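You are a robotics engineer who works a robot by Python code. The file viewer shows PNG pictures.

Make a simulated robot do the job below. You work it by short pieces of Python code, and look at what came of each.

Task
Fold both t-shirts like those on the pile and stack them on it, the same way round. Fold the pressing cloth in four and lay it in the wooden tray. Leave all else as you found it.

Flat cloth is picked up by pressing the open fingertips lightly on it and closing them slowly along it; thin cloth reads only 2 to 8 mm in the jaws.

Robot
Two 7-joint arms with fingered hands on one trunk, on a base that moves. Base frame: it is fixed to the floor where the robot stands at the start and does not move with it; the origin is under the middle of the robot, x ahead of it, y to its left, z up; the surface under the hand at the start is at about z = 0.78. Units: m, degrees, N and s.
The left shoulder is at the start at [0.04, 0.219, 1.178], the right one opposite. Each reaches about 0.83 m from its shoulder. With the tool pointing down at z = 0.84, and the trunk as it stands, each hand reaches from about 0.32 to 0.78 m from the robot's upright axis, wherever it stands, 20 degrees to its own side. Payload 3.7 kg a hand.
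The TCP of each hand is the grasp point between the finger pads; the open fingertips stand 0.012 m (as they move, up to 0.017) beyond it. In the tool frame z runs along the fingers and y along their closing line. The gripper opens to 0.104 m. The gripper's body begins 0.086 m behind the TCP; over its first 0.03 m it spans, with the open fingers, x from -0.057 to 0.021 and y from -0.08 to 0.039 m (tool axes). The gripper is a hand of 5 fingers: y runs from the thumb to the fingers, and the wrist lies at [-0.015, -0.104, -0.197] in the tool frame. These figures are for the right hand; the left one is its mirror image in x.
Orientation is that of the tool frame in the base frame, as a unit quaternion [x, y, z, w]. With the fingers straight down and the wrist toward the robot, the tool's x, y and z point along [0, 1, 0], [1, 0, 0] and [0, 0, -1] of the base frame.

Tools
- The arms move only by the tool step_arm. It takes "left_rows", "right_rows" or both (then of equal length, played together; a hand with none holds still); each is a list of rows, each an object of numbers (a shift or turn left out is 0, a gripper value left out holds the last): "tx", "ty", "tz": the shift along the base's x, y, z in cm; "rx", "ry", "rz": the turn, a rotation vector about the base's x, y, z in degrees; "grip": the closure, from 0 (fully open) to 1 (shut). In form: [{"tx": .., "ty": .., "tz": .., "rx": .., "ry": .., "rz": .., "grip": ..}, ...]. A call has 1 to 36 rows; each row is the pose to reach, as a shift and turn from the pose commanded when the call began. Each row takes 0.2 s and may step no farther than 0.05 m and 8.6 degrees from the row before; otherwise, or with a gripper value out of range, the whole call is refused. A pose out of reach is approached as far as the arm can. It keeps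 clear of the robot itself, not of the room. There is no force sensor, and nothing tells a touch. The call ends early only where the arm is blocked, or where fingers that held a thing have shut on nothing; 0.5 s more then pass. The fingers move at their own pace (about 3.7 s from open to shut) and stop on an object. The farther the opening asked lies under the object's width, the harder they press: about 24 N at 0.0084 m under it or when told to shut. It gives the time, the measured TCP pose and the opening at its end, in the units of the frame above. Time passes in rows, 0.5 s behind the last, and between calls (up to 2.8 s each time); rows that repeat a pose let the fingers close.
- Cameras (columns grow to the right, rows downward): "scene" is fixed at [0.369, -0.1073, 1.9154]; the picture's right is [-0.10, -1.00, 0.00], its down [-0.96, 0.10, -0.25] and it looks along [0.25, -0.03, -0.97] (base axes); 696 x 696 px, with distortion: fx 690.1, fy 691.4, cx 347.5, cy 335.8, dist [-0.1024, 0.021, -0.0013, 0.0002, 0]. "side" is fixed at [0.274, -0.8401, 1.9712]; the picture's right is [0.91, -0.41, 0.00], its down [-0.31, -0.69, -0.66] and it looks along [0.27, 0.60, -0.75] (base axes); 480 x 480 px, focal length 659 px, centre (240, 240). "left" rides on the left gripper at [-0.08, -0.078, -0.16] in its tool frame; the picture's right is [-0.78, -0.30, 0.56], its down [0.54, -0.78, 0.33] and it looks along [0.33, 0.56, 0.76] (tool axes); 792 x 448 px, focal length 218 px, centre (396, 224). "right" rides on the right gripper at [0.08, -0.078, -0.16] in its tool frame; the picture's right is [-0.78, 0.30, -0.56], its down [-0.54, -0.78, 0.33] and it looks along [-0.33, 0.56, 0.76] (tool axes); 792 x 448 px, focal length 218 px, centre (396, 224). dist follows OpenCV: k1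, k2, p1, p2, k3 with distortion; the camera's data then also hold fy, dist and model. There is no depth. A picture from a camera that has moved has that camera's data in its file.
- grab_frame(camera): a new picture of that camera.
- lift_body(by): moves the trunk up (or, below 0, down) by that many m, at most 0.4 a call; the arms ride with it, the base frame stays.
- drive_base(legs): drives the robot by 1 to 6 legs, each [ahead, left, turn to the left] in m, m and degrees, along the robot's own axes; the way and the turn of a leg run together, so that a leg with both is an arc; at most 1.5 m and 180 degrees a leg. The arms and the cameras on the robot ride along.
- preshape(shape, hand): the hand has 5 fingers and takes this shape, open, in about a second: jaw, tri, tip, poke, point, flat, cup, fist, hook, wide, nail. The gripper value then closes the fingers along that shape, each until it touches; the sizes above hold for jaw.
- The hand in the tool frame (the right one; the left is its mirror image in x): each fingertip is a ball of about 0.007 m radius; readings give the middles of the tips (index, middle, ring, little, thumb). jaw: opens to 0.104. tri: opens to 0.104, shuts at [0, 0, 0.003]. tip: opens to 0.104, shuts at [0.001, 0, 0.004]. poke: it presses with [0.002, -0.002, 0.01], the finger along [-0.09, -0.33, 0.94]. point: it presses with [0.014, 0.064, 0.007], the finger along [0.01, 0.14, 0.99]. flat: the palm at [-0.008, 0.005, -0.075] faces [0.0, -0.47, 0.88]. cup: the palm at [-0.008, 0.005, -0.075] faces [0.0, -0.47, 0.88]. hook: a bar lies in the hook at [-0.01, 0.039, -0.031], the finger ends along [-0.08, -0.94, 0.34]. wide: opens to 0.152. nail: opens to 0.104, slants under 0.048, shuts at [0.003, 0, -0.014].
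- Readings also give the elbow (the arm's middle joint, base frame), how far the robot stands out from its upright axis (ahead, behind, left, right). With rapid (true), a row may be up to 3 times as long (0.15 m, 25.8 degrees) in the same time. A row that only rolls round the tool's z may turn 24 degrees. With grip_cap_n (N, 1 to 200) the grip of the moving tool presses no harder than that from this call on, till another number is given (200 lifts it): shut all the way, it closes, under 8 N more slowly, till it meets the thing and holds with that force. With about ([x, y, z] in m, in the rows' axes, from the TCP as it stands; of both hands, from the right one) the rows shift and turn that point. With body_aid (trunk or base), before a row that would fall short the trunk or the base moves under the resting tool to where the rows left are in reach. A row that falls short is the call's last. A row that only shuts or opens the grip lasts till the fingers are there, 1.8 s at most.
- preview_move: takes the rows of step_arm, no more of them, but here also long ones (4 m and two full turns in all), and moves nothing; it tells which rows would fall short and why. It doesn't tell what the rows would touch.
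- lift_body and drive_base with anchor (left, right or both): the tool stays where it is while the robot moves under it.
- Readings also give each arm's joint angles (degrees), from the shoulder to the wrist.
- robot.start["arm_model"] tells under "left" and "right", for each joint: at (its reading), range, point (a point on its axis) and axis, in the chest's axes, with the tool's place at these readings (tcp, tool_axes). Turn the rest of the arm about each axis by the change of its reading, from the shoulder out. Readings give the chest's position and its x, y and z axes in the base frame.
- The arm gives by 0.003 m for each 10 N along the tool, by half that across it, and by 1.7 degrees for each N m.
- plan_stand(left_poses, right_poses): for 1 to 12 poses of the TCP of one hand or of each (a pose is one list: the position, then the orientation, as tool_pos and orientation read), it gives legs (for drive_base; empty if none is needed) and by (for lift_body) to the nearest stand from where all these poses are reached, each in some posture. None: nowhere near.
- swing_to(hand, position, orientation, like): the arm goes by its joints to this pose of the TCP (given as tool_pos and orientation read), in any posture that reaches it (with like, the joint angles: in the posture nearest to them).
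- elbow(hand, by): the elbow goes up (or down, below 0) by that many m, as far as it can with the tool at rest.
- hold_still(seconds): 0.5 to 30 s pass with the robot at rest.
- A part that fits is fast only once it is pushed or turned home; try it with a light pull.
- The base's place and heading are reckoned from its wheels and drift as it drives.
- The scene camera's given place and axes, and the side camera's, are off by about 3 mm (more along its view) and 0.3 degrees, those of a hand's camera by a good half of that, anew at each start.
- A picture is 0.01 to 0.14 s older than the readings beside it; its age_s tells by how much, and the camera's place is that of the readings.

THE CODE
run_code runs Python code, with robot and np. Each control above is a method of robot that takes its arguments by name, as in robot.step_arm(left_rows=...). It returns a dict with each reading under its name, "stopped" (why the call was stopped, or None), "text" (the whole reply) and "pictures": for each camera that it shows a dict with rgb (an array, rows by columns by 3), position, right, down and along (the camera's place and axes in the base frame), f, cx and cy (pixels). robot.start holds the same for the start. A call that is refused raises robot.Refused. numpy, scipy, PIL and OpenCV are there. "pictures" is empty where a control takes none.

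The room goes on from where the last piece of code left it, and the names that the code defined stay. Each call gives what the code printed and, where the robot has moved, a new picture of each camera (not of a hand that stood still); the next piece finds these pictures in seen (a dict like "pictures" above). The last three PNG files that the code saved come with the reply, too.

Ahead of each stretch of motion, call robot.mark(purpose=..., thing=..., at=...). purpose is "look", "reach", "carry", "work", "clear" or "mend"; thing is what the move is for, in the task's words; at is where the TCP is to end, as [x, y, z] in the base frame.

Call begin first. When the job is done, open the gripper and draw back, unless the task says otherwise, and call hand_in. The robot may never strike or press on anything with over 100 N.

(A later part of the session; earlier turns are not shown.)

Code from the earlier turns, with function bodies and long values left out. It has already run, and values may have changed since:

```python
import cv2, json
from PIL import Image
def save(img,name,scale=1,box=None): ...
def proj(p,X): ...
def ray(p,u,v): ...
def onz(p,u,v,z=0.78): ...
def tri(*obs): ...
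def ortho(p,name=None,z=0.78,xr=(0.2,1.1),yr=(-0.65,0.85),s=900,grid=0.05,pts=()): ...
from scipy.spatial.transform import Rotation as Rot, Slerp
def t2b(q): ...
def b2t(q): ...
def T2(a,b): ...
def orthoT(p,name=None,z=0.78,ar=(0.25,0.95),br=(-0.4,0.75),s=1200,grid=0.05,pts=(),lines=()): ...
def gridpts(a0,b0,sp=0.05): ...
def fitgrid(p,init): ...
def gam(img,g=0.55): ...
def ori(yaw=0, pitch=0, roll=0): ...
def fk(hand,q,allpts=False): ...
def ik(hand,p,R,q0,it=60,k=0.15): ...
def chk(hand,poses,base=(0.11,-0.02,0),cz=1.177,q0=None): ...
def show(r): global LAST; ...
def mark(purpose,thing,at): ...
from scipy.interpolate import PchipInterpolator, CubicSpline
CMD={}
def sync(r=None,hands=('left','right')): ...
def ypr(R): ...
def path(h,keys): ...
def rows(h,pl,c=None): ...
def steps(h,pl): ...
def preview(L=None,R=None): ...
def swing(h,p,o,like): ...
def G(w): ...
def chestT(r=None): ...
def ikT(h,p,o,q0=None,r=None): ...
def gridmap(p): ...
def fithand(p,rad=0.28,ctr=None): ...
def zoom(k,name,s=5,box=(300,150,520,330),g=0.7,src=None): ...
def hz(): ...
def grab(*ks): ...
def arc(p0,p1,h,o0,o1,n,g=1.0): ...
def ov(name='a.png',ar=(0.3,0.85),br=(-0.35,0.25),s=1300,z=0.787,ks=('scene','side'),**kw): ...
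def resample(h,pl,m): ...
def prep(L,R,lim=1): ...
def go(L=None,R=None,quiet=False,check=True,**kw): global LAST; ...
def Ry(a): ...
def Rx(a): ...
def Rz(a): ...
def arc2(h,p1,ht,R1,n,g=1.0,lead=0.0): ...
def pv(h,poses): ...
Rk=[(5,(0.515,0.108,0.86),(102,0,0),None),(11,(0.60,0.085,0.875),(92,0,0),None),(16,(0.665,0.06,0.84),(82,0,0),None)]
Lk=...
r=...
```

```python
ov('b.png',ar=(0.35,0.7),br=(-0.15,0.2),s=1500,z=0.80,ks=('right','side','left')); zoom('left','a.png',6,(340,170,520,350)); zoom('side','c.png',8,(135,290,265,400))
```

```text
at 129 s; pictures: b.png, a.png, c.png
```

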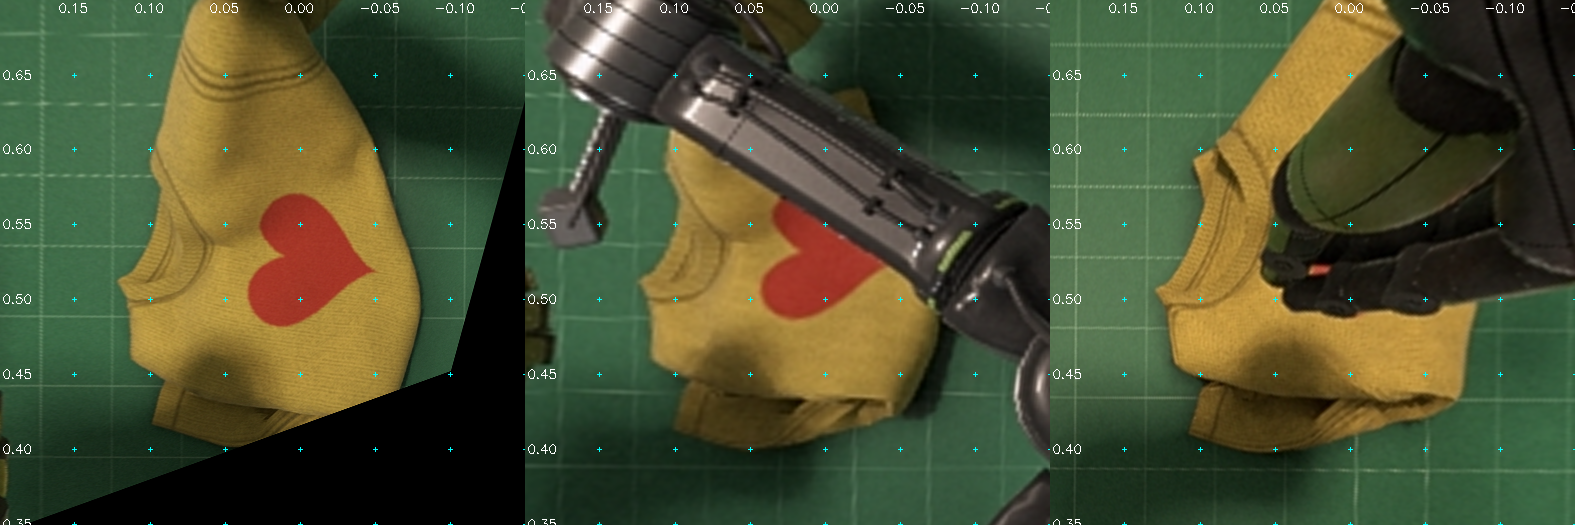

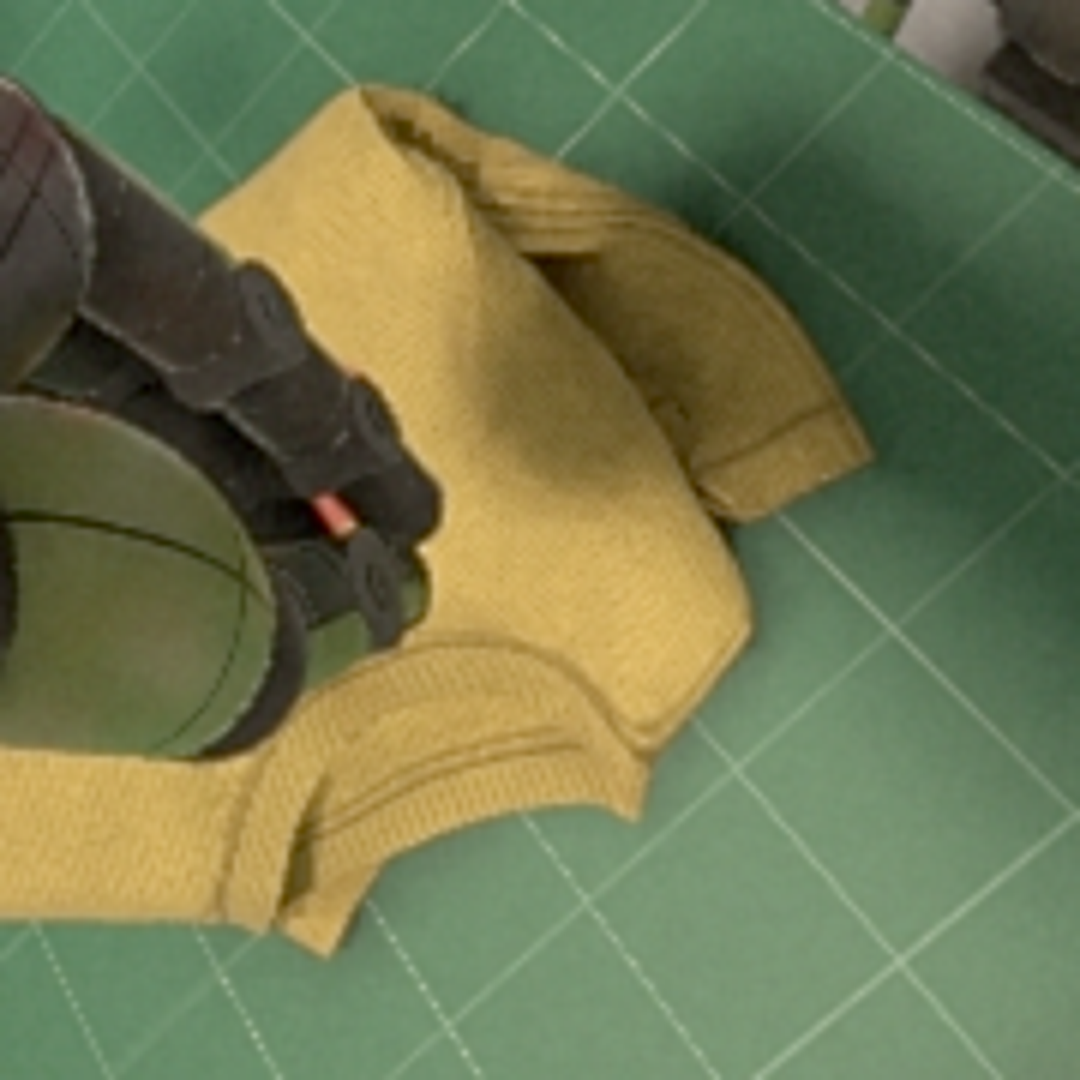

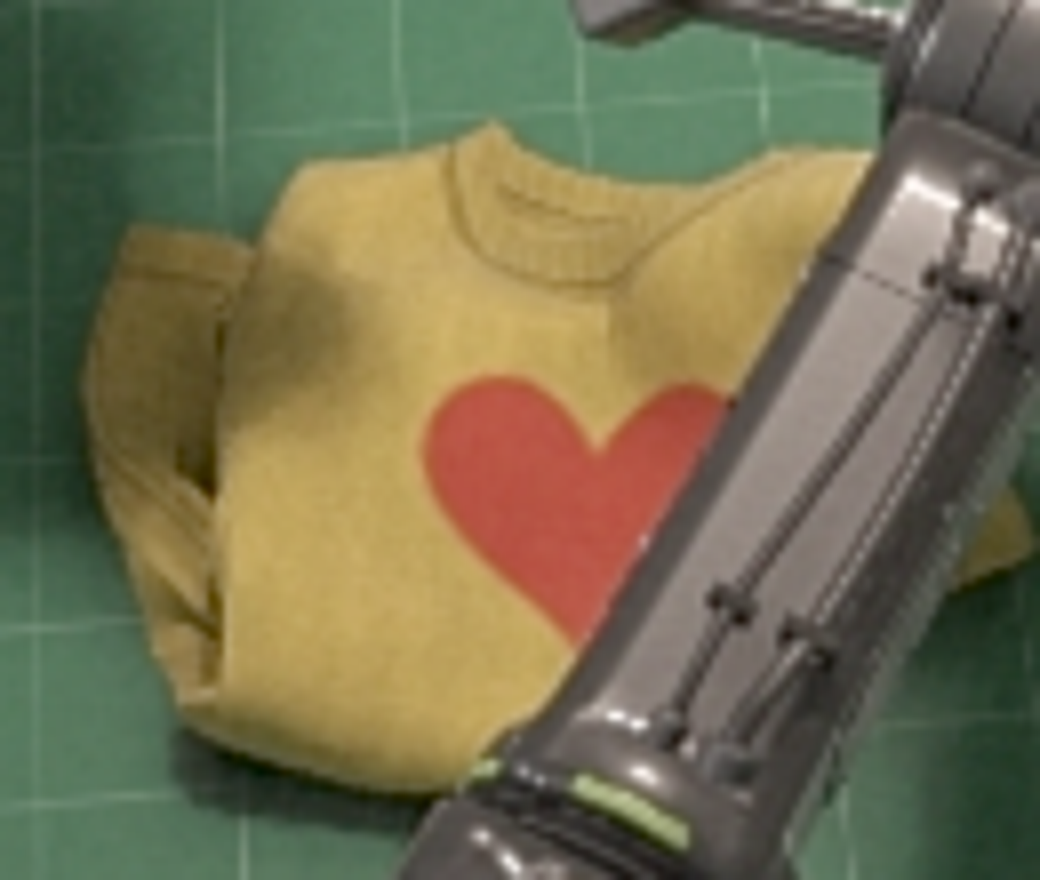

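```python
mark('mend','yellow t-shirt, left shoulder',(0.478,0.09,0.793))
Lk=[(8,(0.478,0.088,0.83),(-92,3,0),G(0.044)),(11,(0.478,0.088,0.802),None,None),(13,(0.478,0.088,0.7930),None,None),(14,None,None,G(0.044)),(24,(0.478,0.092,0.7925),(-92,6,0),1.0),(26,None,None,1.0)]
r=go(Lk,grip_cap_n=10)
grab('left','right'); hz(); print(r['left_fingertips'])
```

```text
t 135.2 stopped None
left [0.4789 0.0893 0.7979] ypr [-92.    6.4   0.4] w 0.0148 q [35.1, 49.1, -57.7, 108.6, 87.5, -57.3, -52.4] el [0.3  0.43 1.  ]
right [6.544e-01 3.000e-04 8.995e-01] ypr [66.4 -0.   0.1] w 0.008 q [71.1, 20.9, -75.8, 80.0, 78.7, -57.4, -12.3] el [ 0.45 -0.33  1.09]
left dev mm [ 0.9 -2.7  5.4]
[[-0.0059, 0.013, 0.0025], [0.0114, 0.0144, 0.0035], [0.0278, 0.0097, -0.0003], [0.042, 0.0121, -0.0131], [-0.0009, -0.005, -0.0009]]
at 136 s; pictures: scene, left, side, h.png
```

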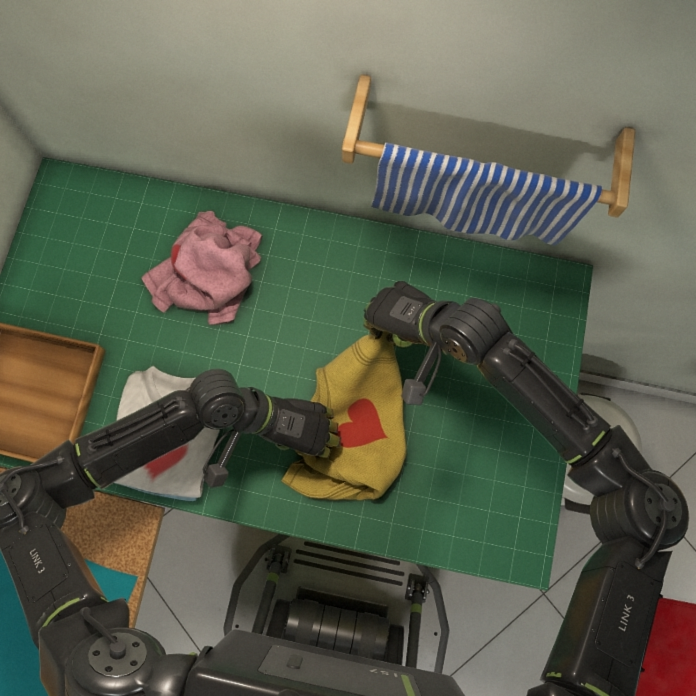

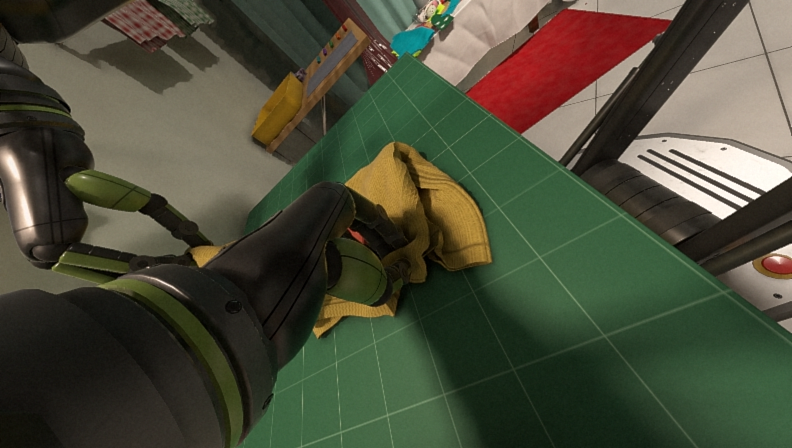

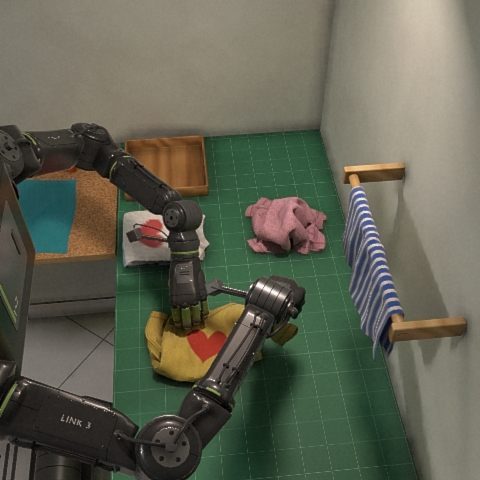

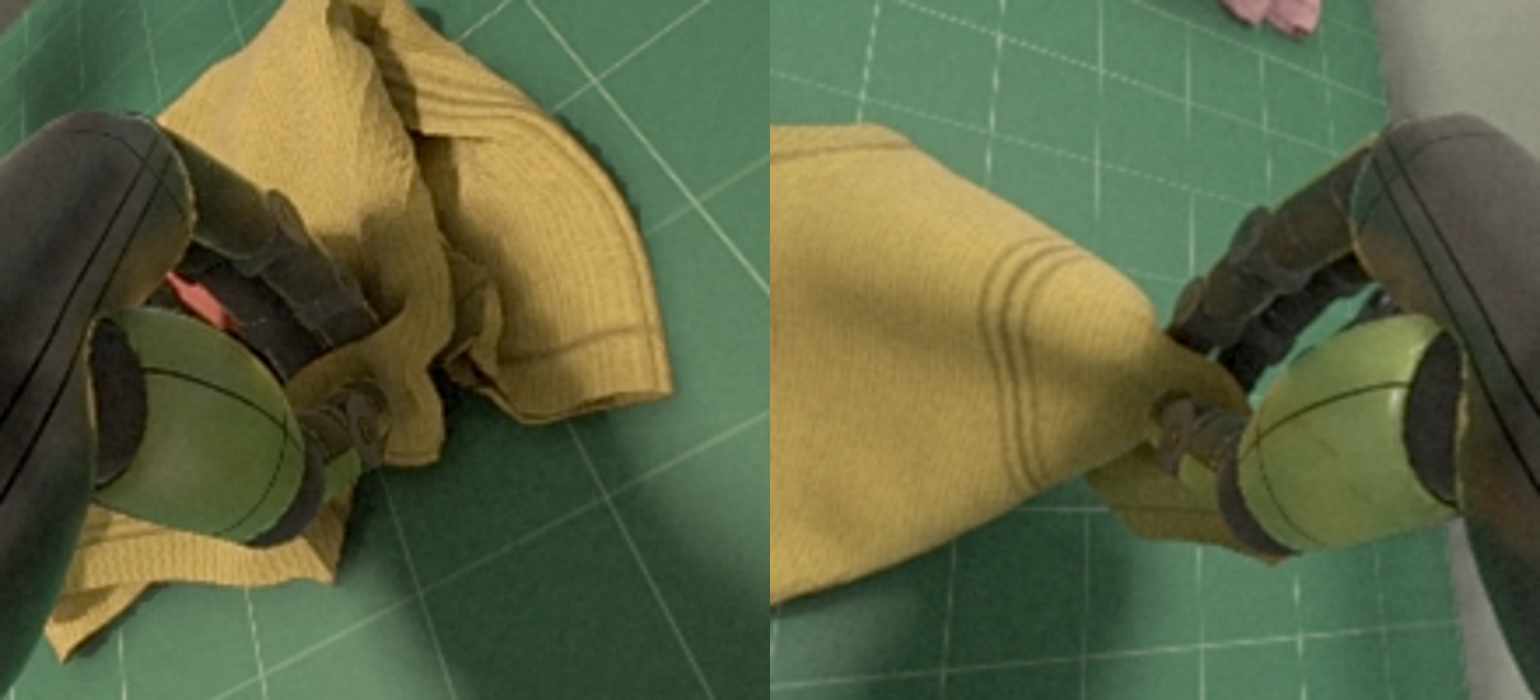

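```python
def keysR(h,keys):
    """keys: (row,pos,Rmatrix,grip) with pchip on position and on the rotation vector from the present pose"""
    c=CMD[h]; n=keys[-1][0]; ts=[0]+[k[0] for k in keys]
    Ps=[c['p']]+[np.array(k[1],float) for k in keys]
    Vs=[np.zeros(3)]+[Rot.from_matrix(k[2]@c['R'].T).as_rotvec() for k in keys]
    Gs=[c['g']]
    for k in keys: Gs.append(k[3] if len(k)>3 and k[3] is not None else Gs[-1])
    T=[-1]+ts+[n+1]; tt=np.arange(1,n+1)
    Pi=PchipInterpolator(T,np.array([Ps[0]]+Ps+[Ps[-1]]))(tt); Vi=PchipInterpolator(T,np.array([Vs[0]]+Vs+[Vs[-1]]))(tt); Gi=np.interp(tt,ts,Gs)
    return [(Pi[i],Rot.from_rotvec(Vi[i]).as_matrix()@c['R'],float(Gi[i])) for i in range(n)]
Lp=keysR('left',[(7,(0.49,0.08,0.92),Ry(-8)@ori(-105,0,0)),(14,(0.54,0.05,1.07),Ry(-25)@ori(-128,0,0)),(22,(0.60,0.015,1.20),Ry(-48)@ori(-150,0,0))])
Rp=keysR('right',[(7,(0.645,-0.06,0.96),Ry(-5)@ori(55,0,0)),(14,(0.625,-0.15,1.07),Ry(-18)@ori(38,0,0)),(22,(0.60,-0.215,1.165),Ry(-30)@ori(22,0,0))])
mark('mend','yellow t-shirt, hang it open',(0.60,0.015,1.20))
r=go(Lp,Rp)
grab(); hz()
```

```text
t 141.6 stopped None
left [0.5995 0.0162 1.2   ] ypr [-139.4  -40.    28.8] w 0.0116 q [102.8, 21.6, -63.0, 93.7, 95.2, -99.7, -81.8] el [0.45 0.3  1.26]
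right [ 0.6    -0.2147  1.1657] ypr [ 25.2  27.7 -12.3] w 0.008 q [85.1, 63.5, -57.6, 131.8, 54.6, -71.8, 42.5] el [ 0.31 -0.51  1.18]
left dev mm [-0.5  1.2 -0. ]
right dev mm [-0.   0.3  0.7]
at 142 s; pictures: scene, right, left, side, h.png
```

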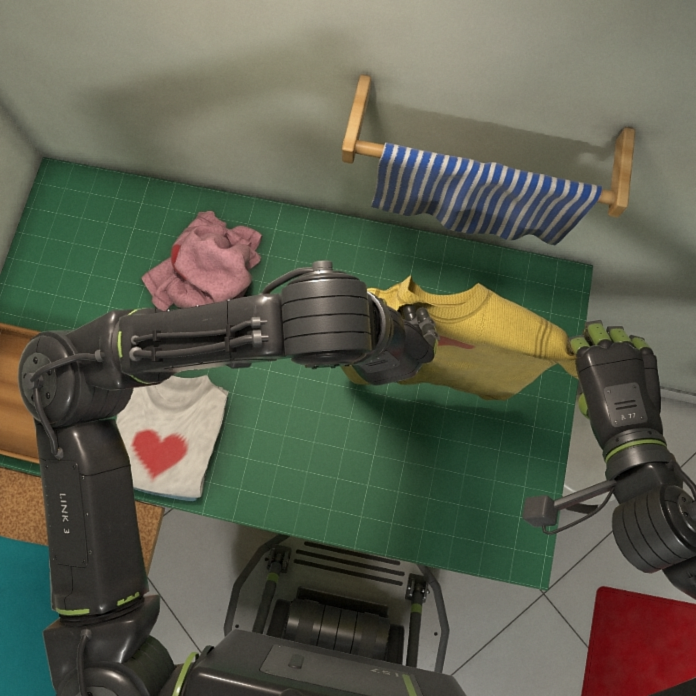

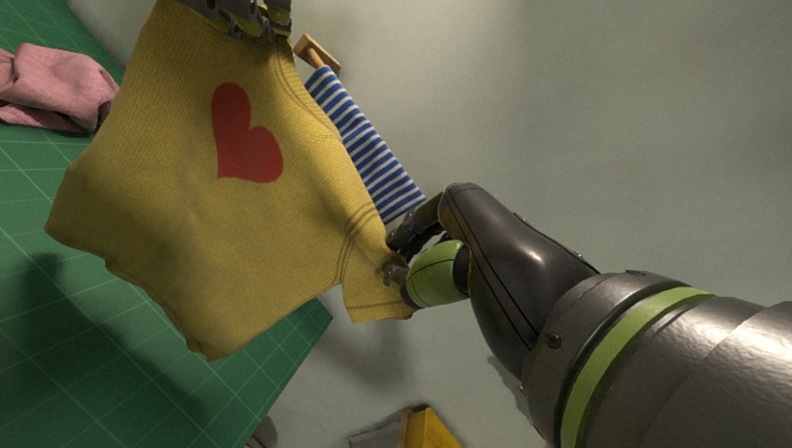

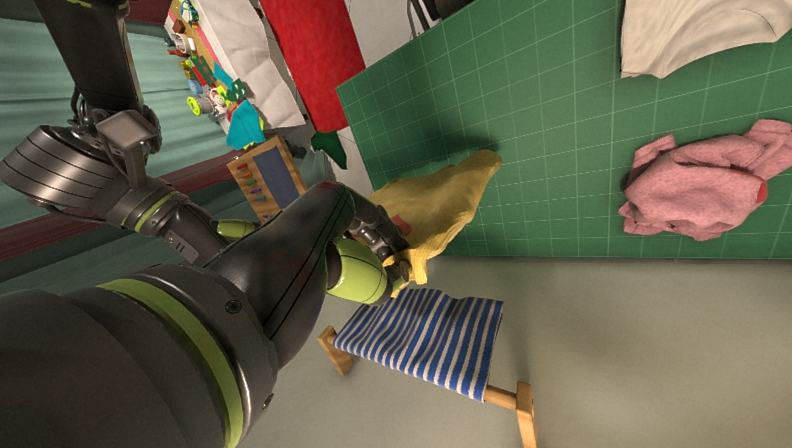

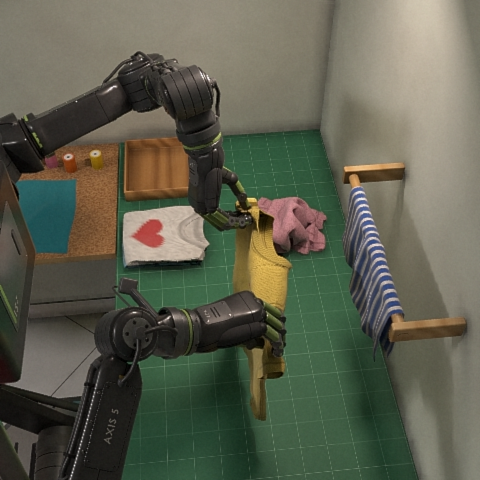

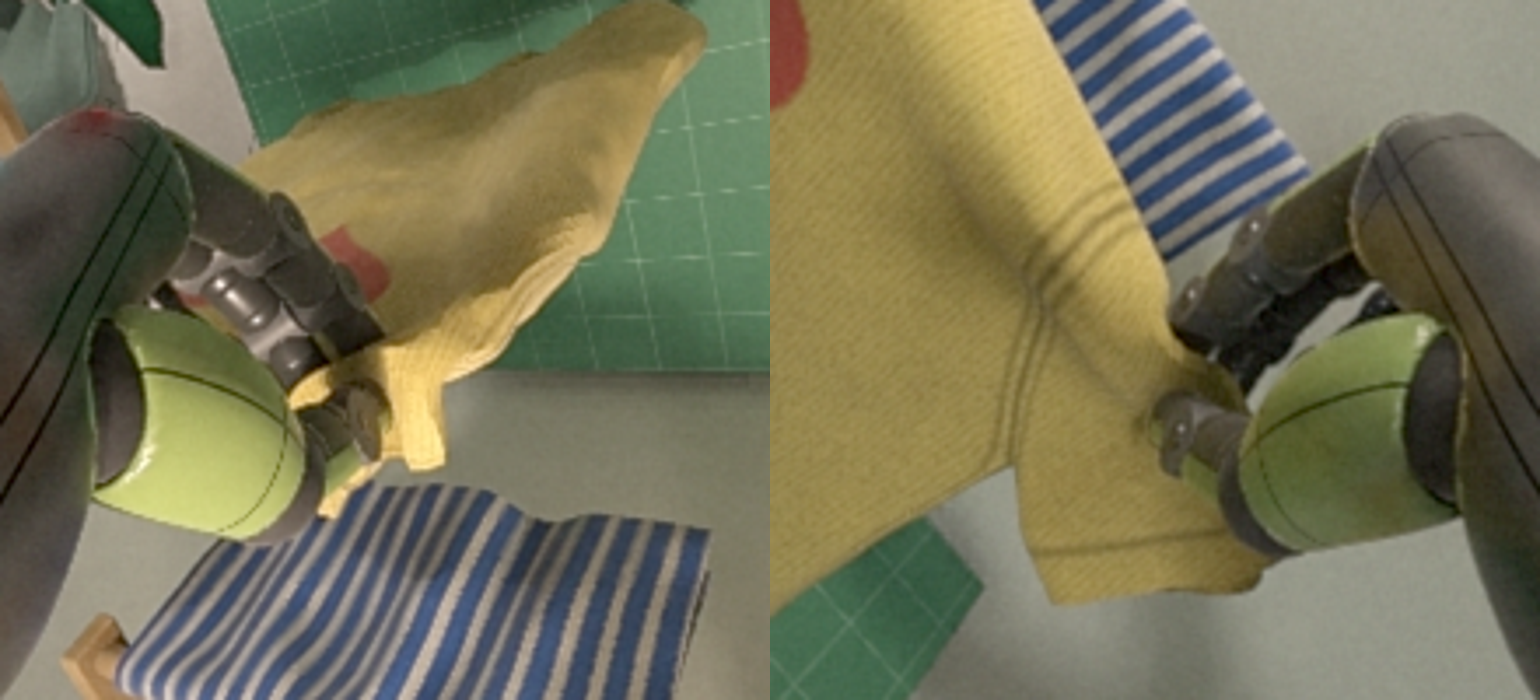

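```python
print(b2t(tri((seen['side'],260,418),(seen['right'],208,359))[0]),tri((seen['side'],260,418),(seen['right'],208,359))[1])
print(b2t(tri((seen['left'],497,154),(seen['right'],46,231))[0]),tri((seen['left'],497,154),(seen['right'],46,231))[1])
def plane(p,name,a=0.61,br=(-0.35,0.2),zr=(0.75,1.28),s=1500):
    W=int((br[1]-br[0])*s);H=int((zr[1]-zr[0])*s)
    bb=br[1]-(np.arange(W)+.5)/s; zz=zr[1]-(np.arange(H)+.5)/s
    X=t2b(np.stack([np.full((H,W),a),np.repeat(bb[None],H,0),np.repeat(zz[:,None],W,1)],-1))
    uv=proj(p,X).astype(np.float32); im=cv2.remap(gam(np.ascontiguousarray(p['rgb']),.7),uv[...,0],uv[...,1],cv2.INTER_CUBIC)
    for z in np.arange(np.ceil(zr[0]/.05)*.05,zr[1],.05):
        cv2.putText(im,'%.2f'%z,(2,int((zr[1]-z)*s)+4),0,0.42,(255,255,255),1)
        for b in np.arange(np.ceil(br[0]/.05)*.05,br[1],.05): cv2.drawMarker(im,(int((br[1]-b)*s),int((zr[1]-z)*s)),(0,255,255),0,5,1)
    for b in np.arange(np.ceil(br[0]/.05)*.05,br[1],.05): cv2.putText(im,'%.2f'%b,(int((br[1]-b)*s)-16,12),0,0.42,(255,255,255),1)
    Image.fromarray(im).save(name)
plane(seen['right'],'a.png')
Lend=Ry(-48)@ori(-150,0,0); Rend=Ry(-30)@ori(22,0,0)
pv('left',[((0.735,0.015,1.17),Lend),((0.6,0.015,1.02),Lend),((0.48,0.015,0.90),Ry(-35)@ori(-140,0,0)),((0.39,0.015,0.812),Ry(-25)@ori(-130,0,0))])
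pv('right',[((0.735,-0.215,1.135),Rend),((0.6,-0.215,0.99),Rend),((0.5,-0.215,0.89),Ry(-20)@ori(30,0,0)),((0.425,-0.215,0.812),Ry(-10)@ori(40,0,0))])
```

```text
[ 0.60655267 -0.18662236  0.8615    ] [0.0054, 0.0054]
[0.59259092 0.05381474 0.8335    ] [0.0054, 0.0054]
every row is in reach
every row is in reach
at 142 s; pictures: scene, side, a.png
```

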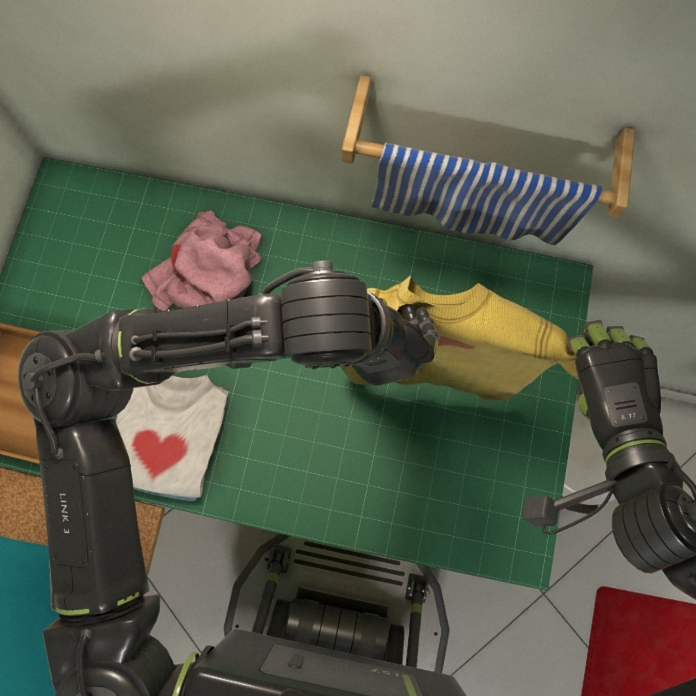

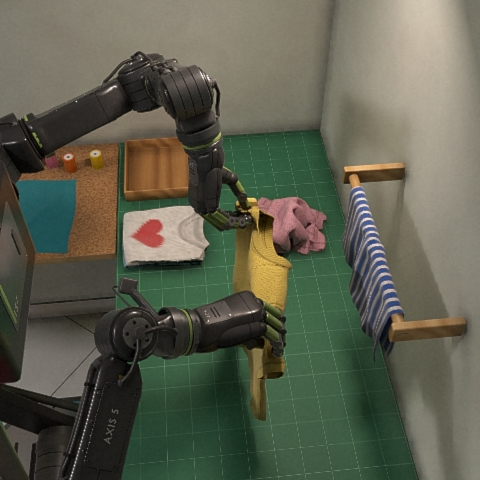

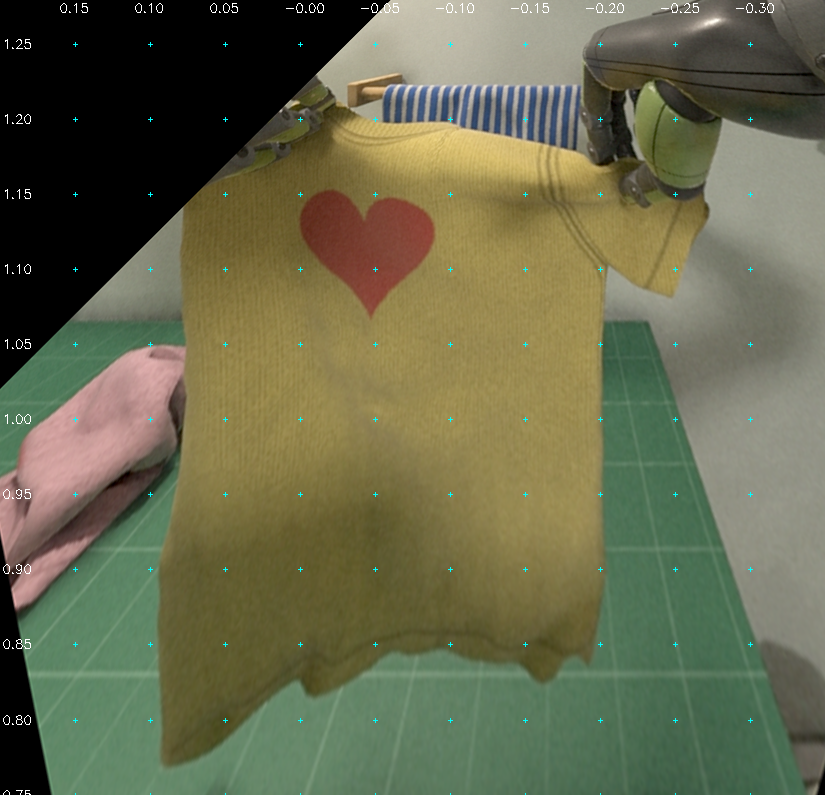

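```python
Lp=keysR('left',[(6,(0.738,0.012,1.165),Lend),(8,(0.715,0.012,1.128),Lend),(10,(0.66,0.012,1.083),Lend),(14,(0.555,0.012,0.978),Ry(-42)@ori(-146,0,0)),(18,(0.465,0.012,0.885),Ry(-35)@ori(-140,0,0)),(22,(0.405,0.012,0.826),Ry(-28)@ori(-135,0,0)),(25,(0.385,0.012,0.812),Ry(-26)@ori(-134,0,0))])
Rp=keysR('right',[(6,(0.738,-0.222,1.13),Rend),(8,(0.715,-0.222,1.093),Rend),(10,(0.66,-0.222,1.048),Rend),(14,(0.56,-0.222,0.948),Ry(-25)@ori(26,0,0)),(18,(0.48,-0.222,0.868),Ry(-18)@ori(32,0,0)),(22,(0.435,-0.222,0.82),Ry(-12)@ori(38,0,0)),(25,(0.418,-0.222,0.808),Ry(-10)@ori(40,0,0))])
mark('mend','yellow t-shirt, lay it flat',(0.385,0.012,0.812))
r=go(Lp,Rp)
grab(); hz(); ov(br=(-0.35,0.25))
```

```text
t 148.4 stopped None
left [0.3851 0.0125 0.8121] ypr [-130.9  -17.9   19.4] w 0.0115 q [51.8, 36.2, -87.2, 131.3, 53.6, -69.1, -47.1] el [0.37 0.37 1.01]
right [ 0.4175 -0.2217  0.8085] ypr [40.5  7.7 -6.2] w 0.008 q [31.8, 78.4, -81.5, 139.1, 1.6, -37.5, 53.3] el [ 0.2  -0.54  1.11]
left dev mm [0.1 0.5 0.1]
right dev mm [-0.5  0.3  0.5]
at 148 s; pictures: scene, right, left, side, h.png, a.png
```

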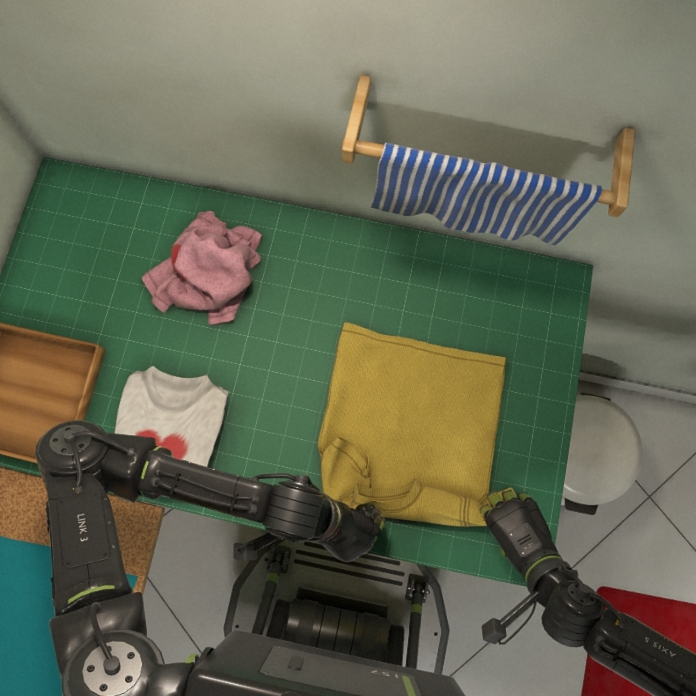

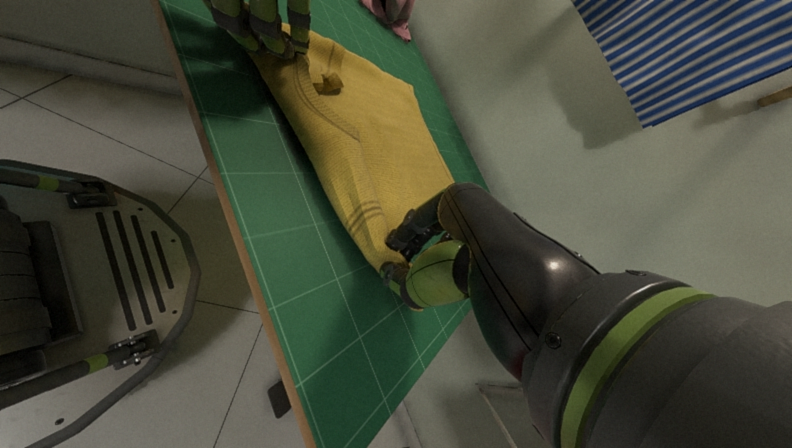

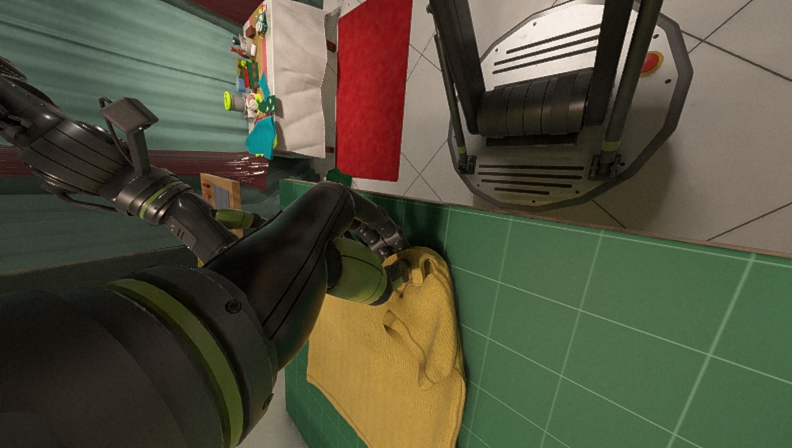

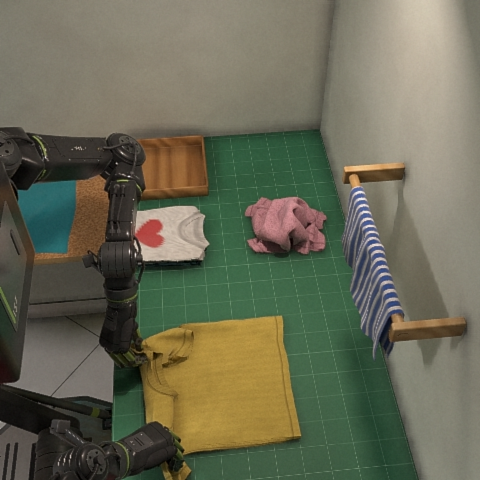

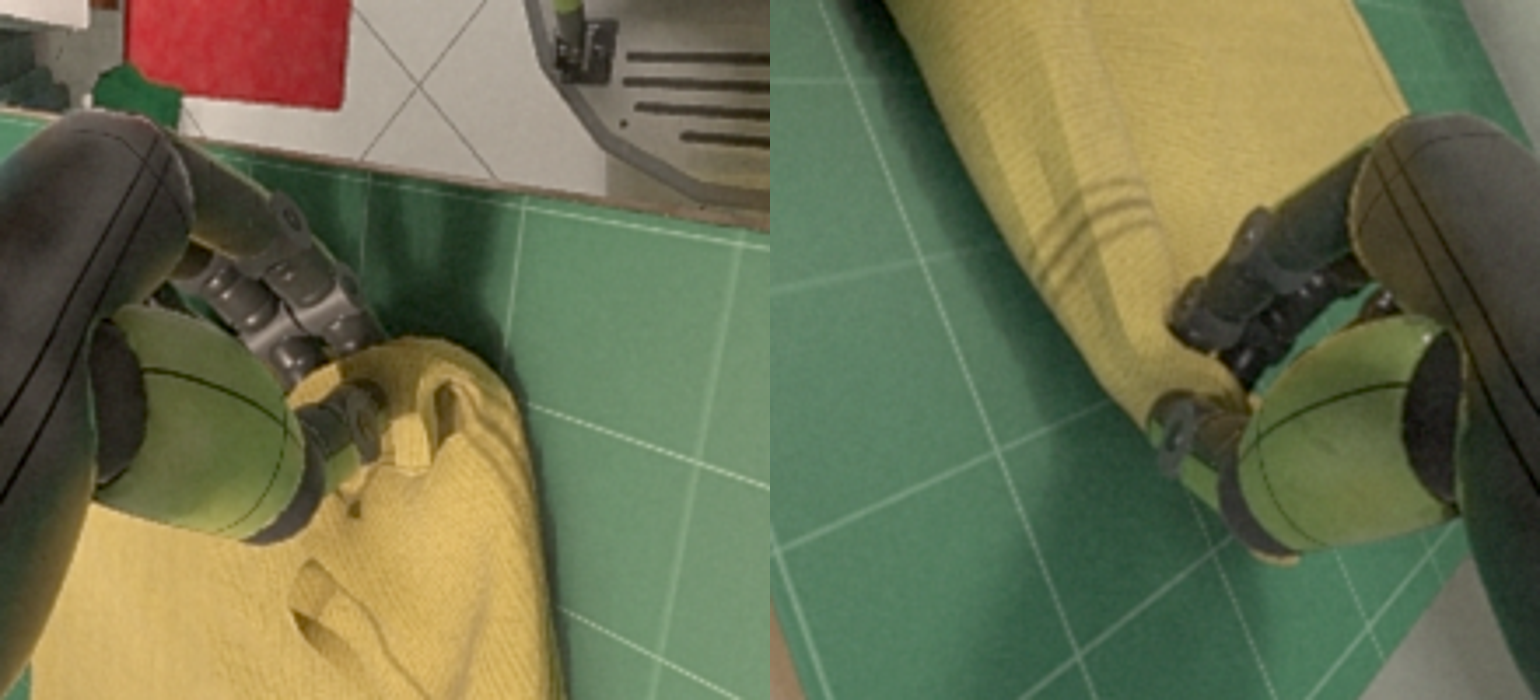

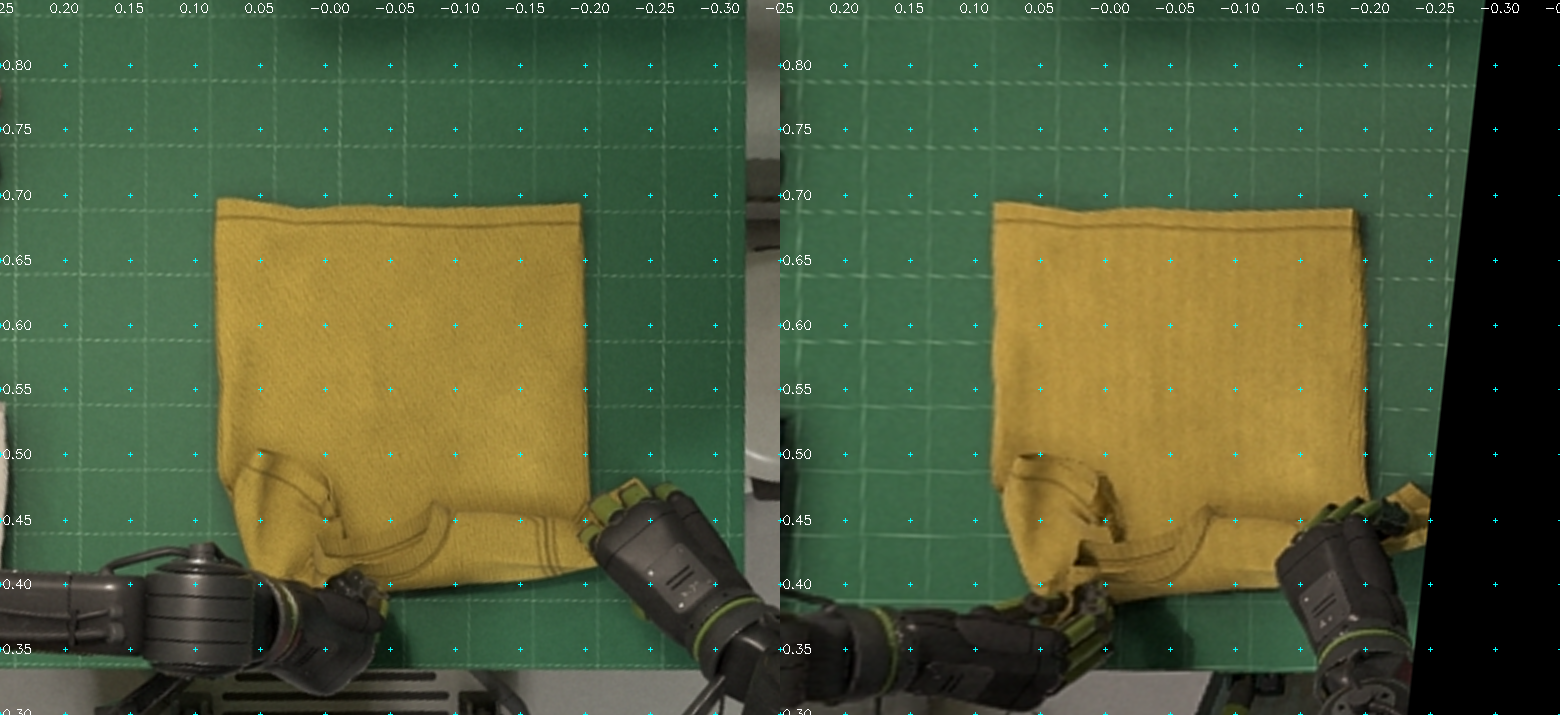

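```python
mark('mend','yellow t-shirt, let go',(0.43,0.10,0.88))
Lp=keysR('left',[(4,(0.380,0.008,0.812),CMD['left']['R'],G(0.03)),(9,(0.385,0.03,0.865),Ry(-12)@ori(-112,0,0),G(0.03)),(17,(0.44,0.12,0.885),ori(-62,0,0),G(0.02))])
Rp=keysR('right',[(4,(0.418,-0.222,0.810),CMD['right']['R'],G(0.03)),(9,(0.435,-0.228,0.855),ori(48,-4,0),G(0.03)),(17,(0.47,-0.24,0.885),ori(52,-4,0),G(0.02))])
r=go(Lp,Rp)
grab(); ov('a.png',ar=(0.3,0.72),br=(-0.32,0.16),s=1600); ov('b.png',ar=(0.3,0.72),br=(-0.32,0.16),s=1600,ks=('left','right'),z=0.79)
```

```text
t 152.9 stopped None
left [0.4398 0.1215 0.8851] ypr [-62.1  -0.2  -0.1] w 0.0204 q [43.9, 65.5, -62.1, 136.7, 63.9, -55.8, 5.2] el [0.27 0.48 1.08]
right [ 0.4701 -0.2394  0.8853] ypr [52.2 -4.  -0. ] w 0.0211 q [59.3, 76.5, -76.3, 130.2, 72.9, -49.3, 2.2] el [ 0.24 -0.54  1.13]
left dev mm [-0.2  1.5  0.1]
right dev mm [0.1 0.6 0.3]
at 153 s; pictures: scene, right, left, side, a.png, b.png
```

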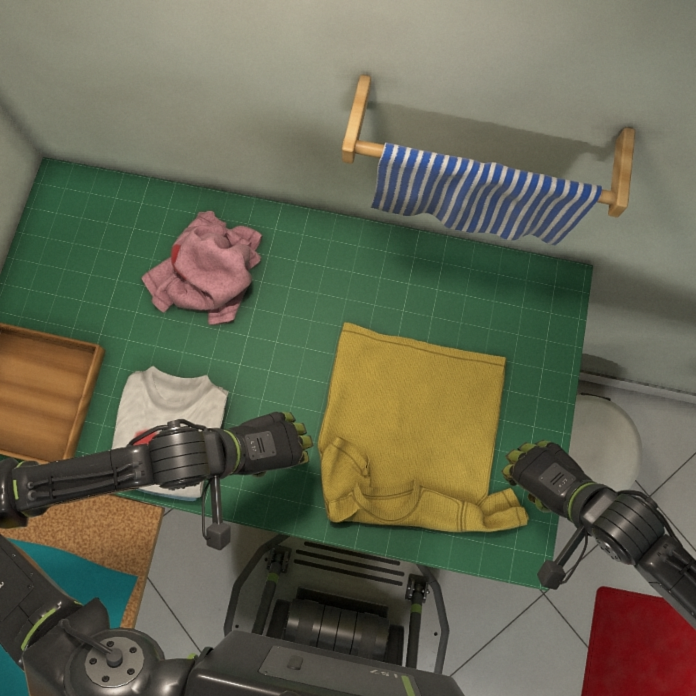

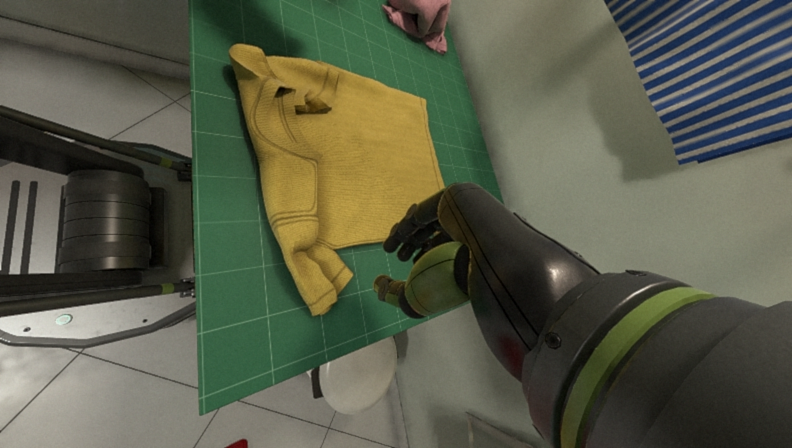

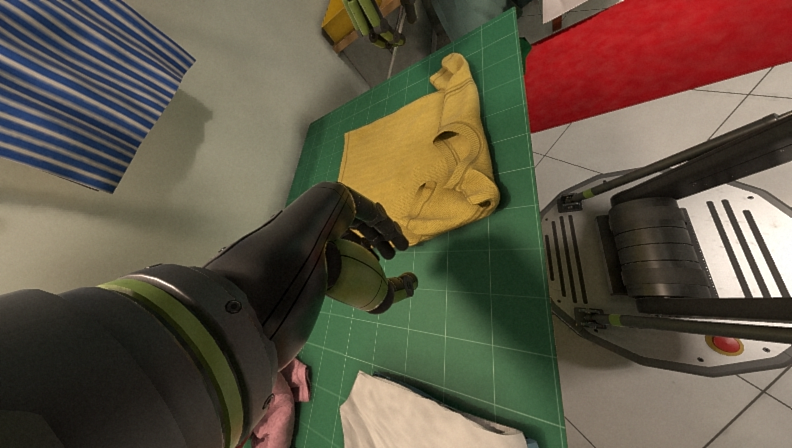

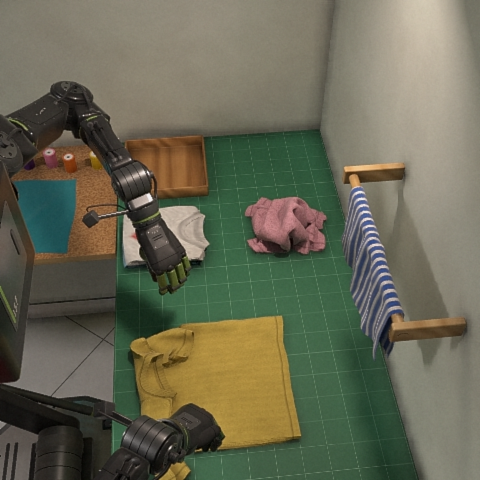

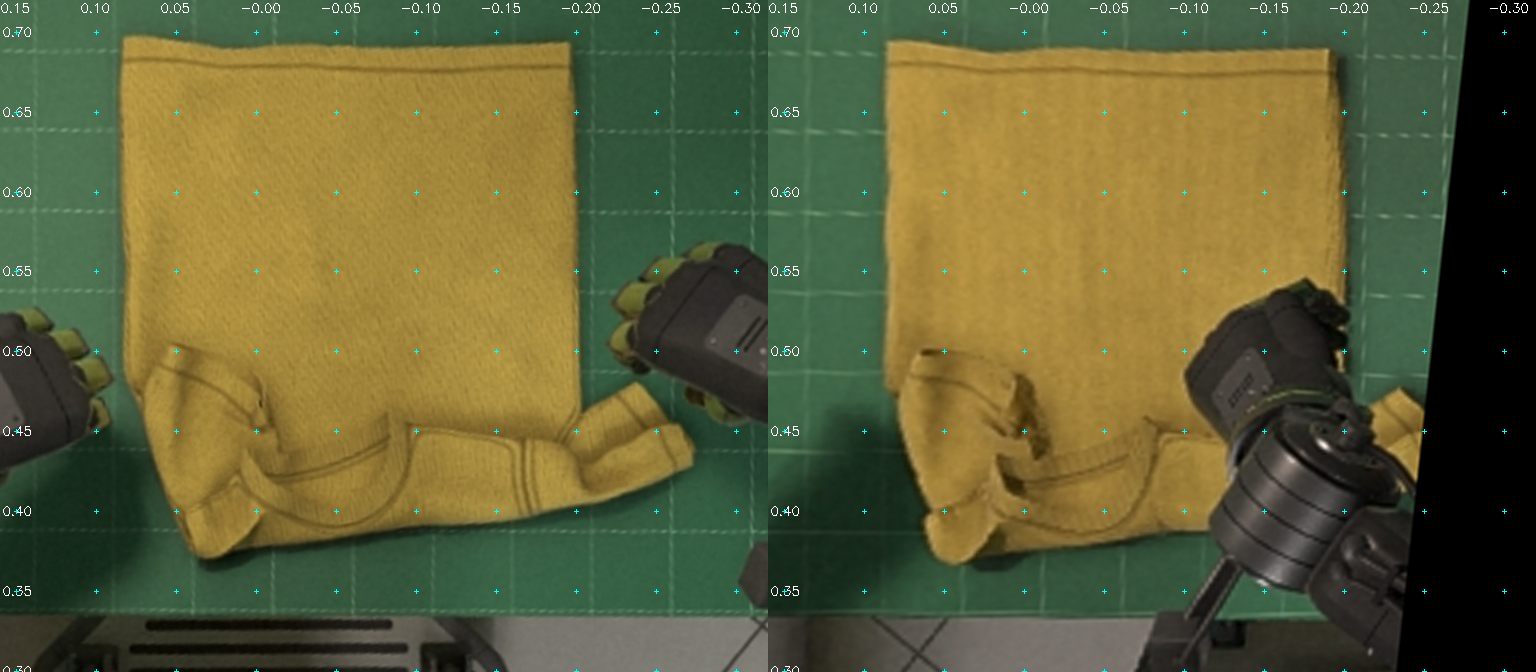

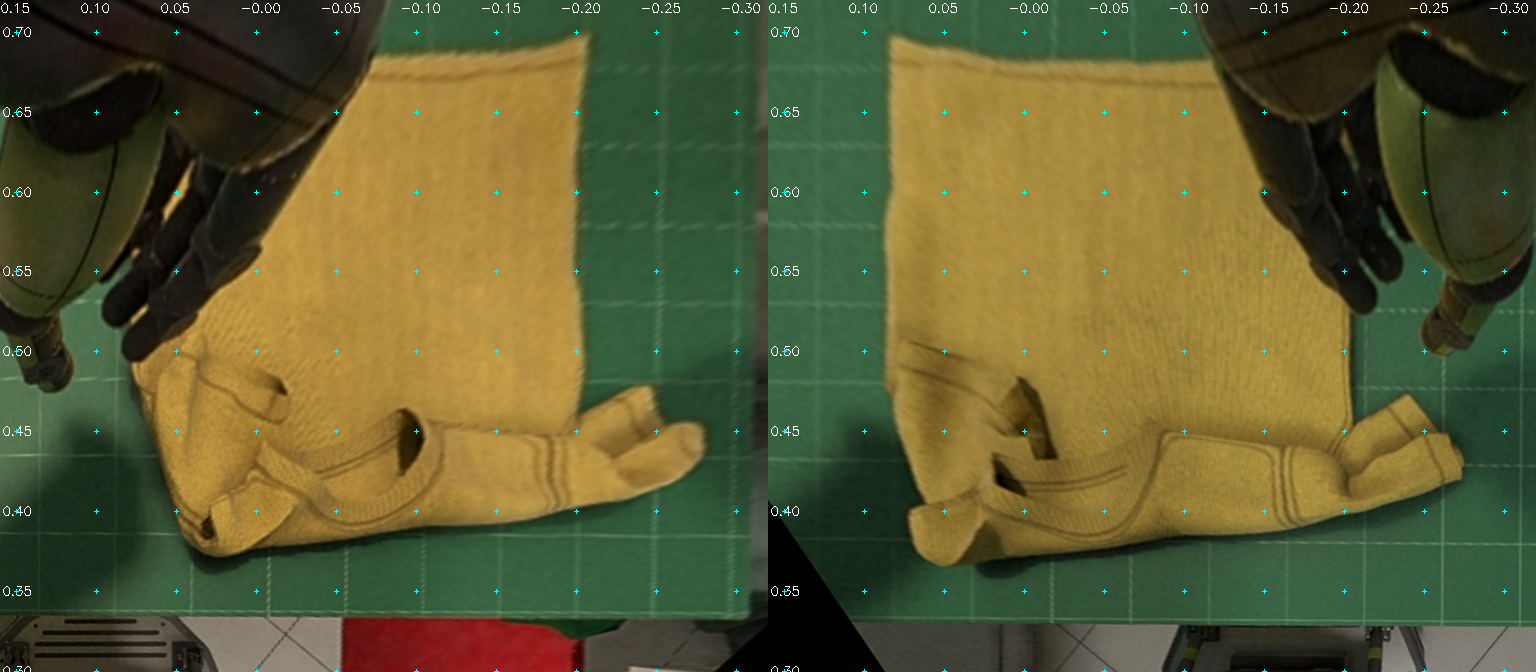

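```python
for tilt,pit in [(25,10),(15,20),(35,25)]:
    print(tilt,pit)
    for h,s,b in (('left',1,0.043),('right',-1,-0.160)):
        pv(h,[((0.677,b,0.793),ori(-90*s,2,0)),((0.64,b,0.95),Ry(-20)@ori(-90*s,5,0)),((0.55,b,1.12),Ry(-40)@ori(-90*s,pit,0)),((0.50,b,1.23),Ry(-40)@ori(-90*s,pit,0)),((0.39,b,1.19),Ry(-tilt)@ori(-90*s,pit,0)),((0.45,b,1.10),Ry(-tilt)@ori(-90*s,pit,0)),((0.6,b,0.95),Ry(-20)@ori(-90*s,5,0)),((0.735,b,0.81),Ry(-15)@ori(-90*s,2,0))])
```

```text
25 10
every row is in reach
every row is in reach
15 20
every row is in reach
every row is in reach
35 25
left hand would fall short: row 5, 6 (row 5: joint 4 at its end (1 is at the shoulder); short by 0.019 m and 1.0 degrees; another posture of the arm reaches the last pose; with body_aid the robot looks for a place from which the rows are in reach)
left fingertips at the last pose, as now bent (base frame): [[0.703, -0.197, 0.805], [0.719, -0.202, 0.81], [0.733, -0.207, 0.818], [0.744, -0.212, 0.833], [0.719, -0.165, 0.807]]
every row is in reach
at 153 s; pictures: scene, side
```

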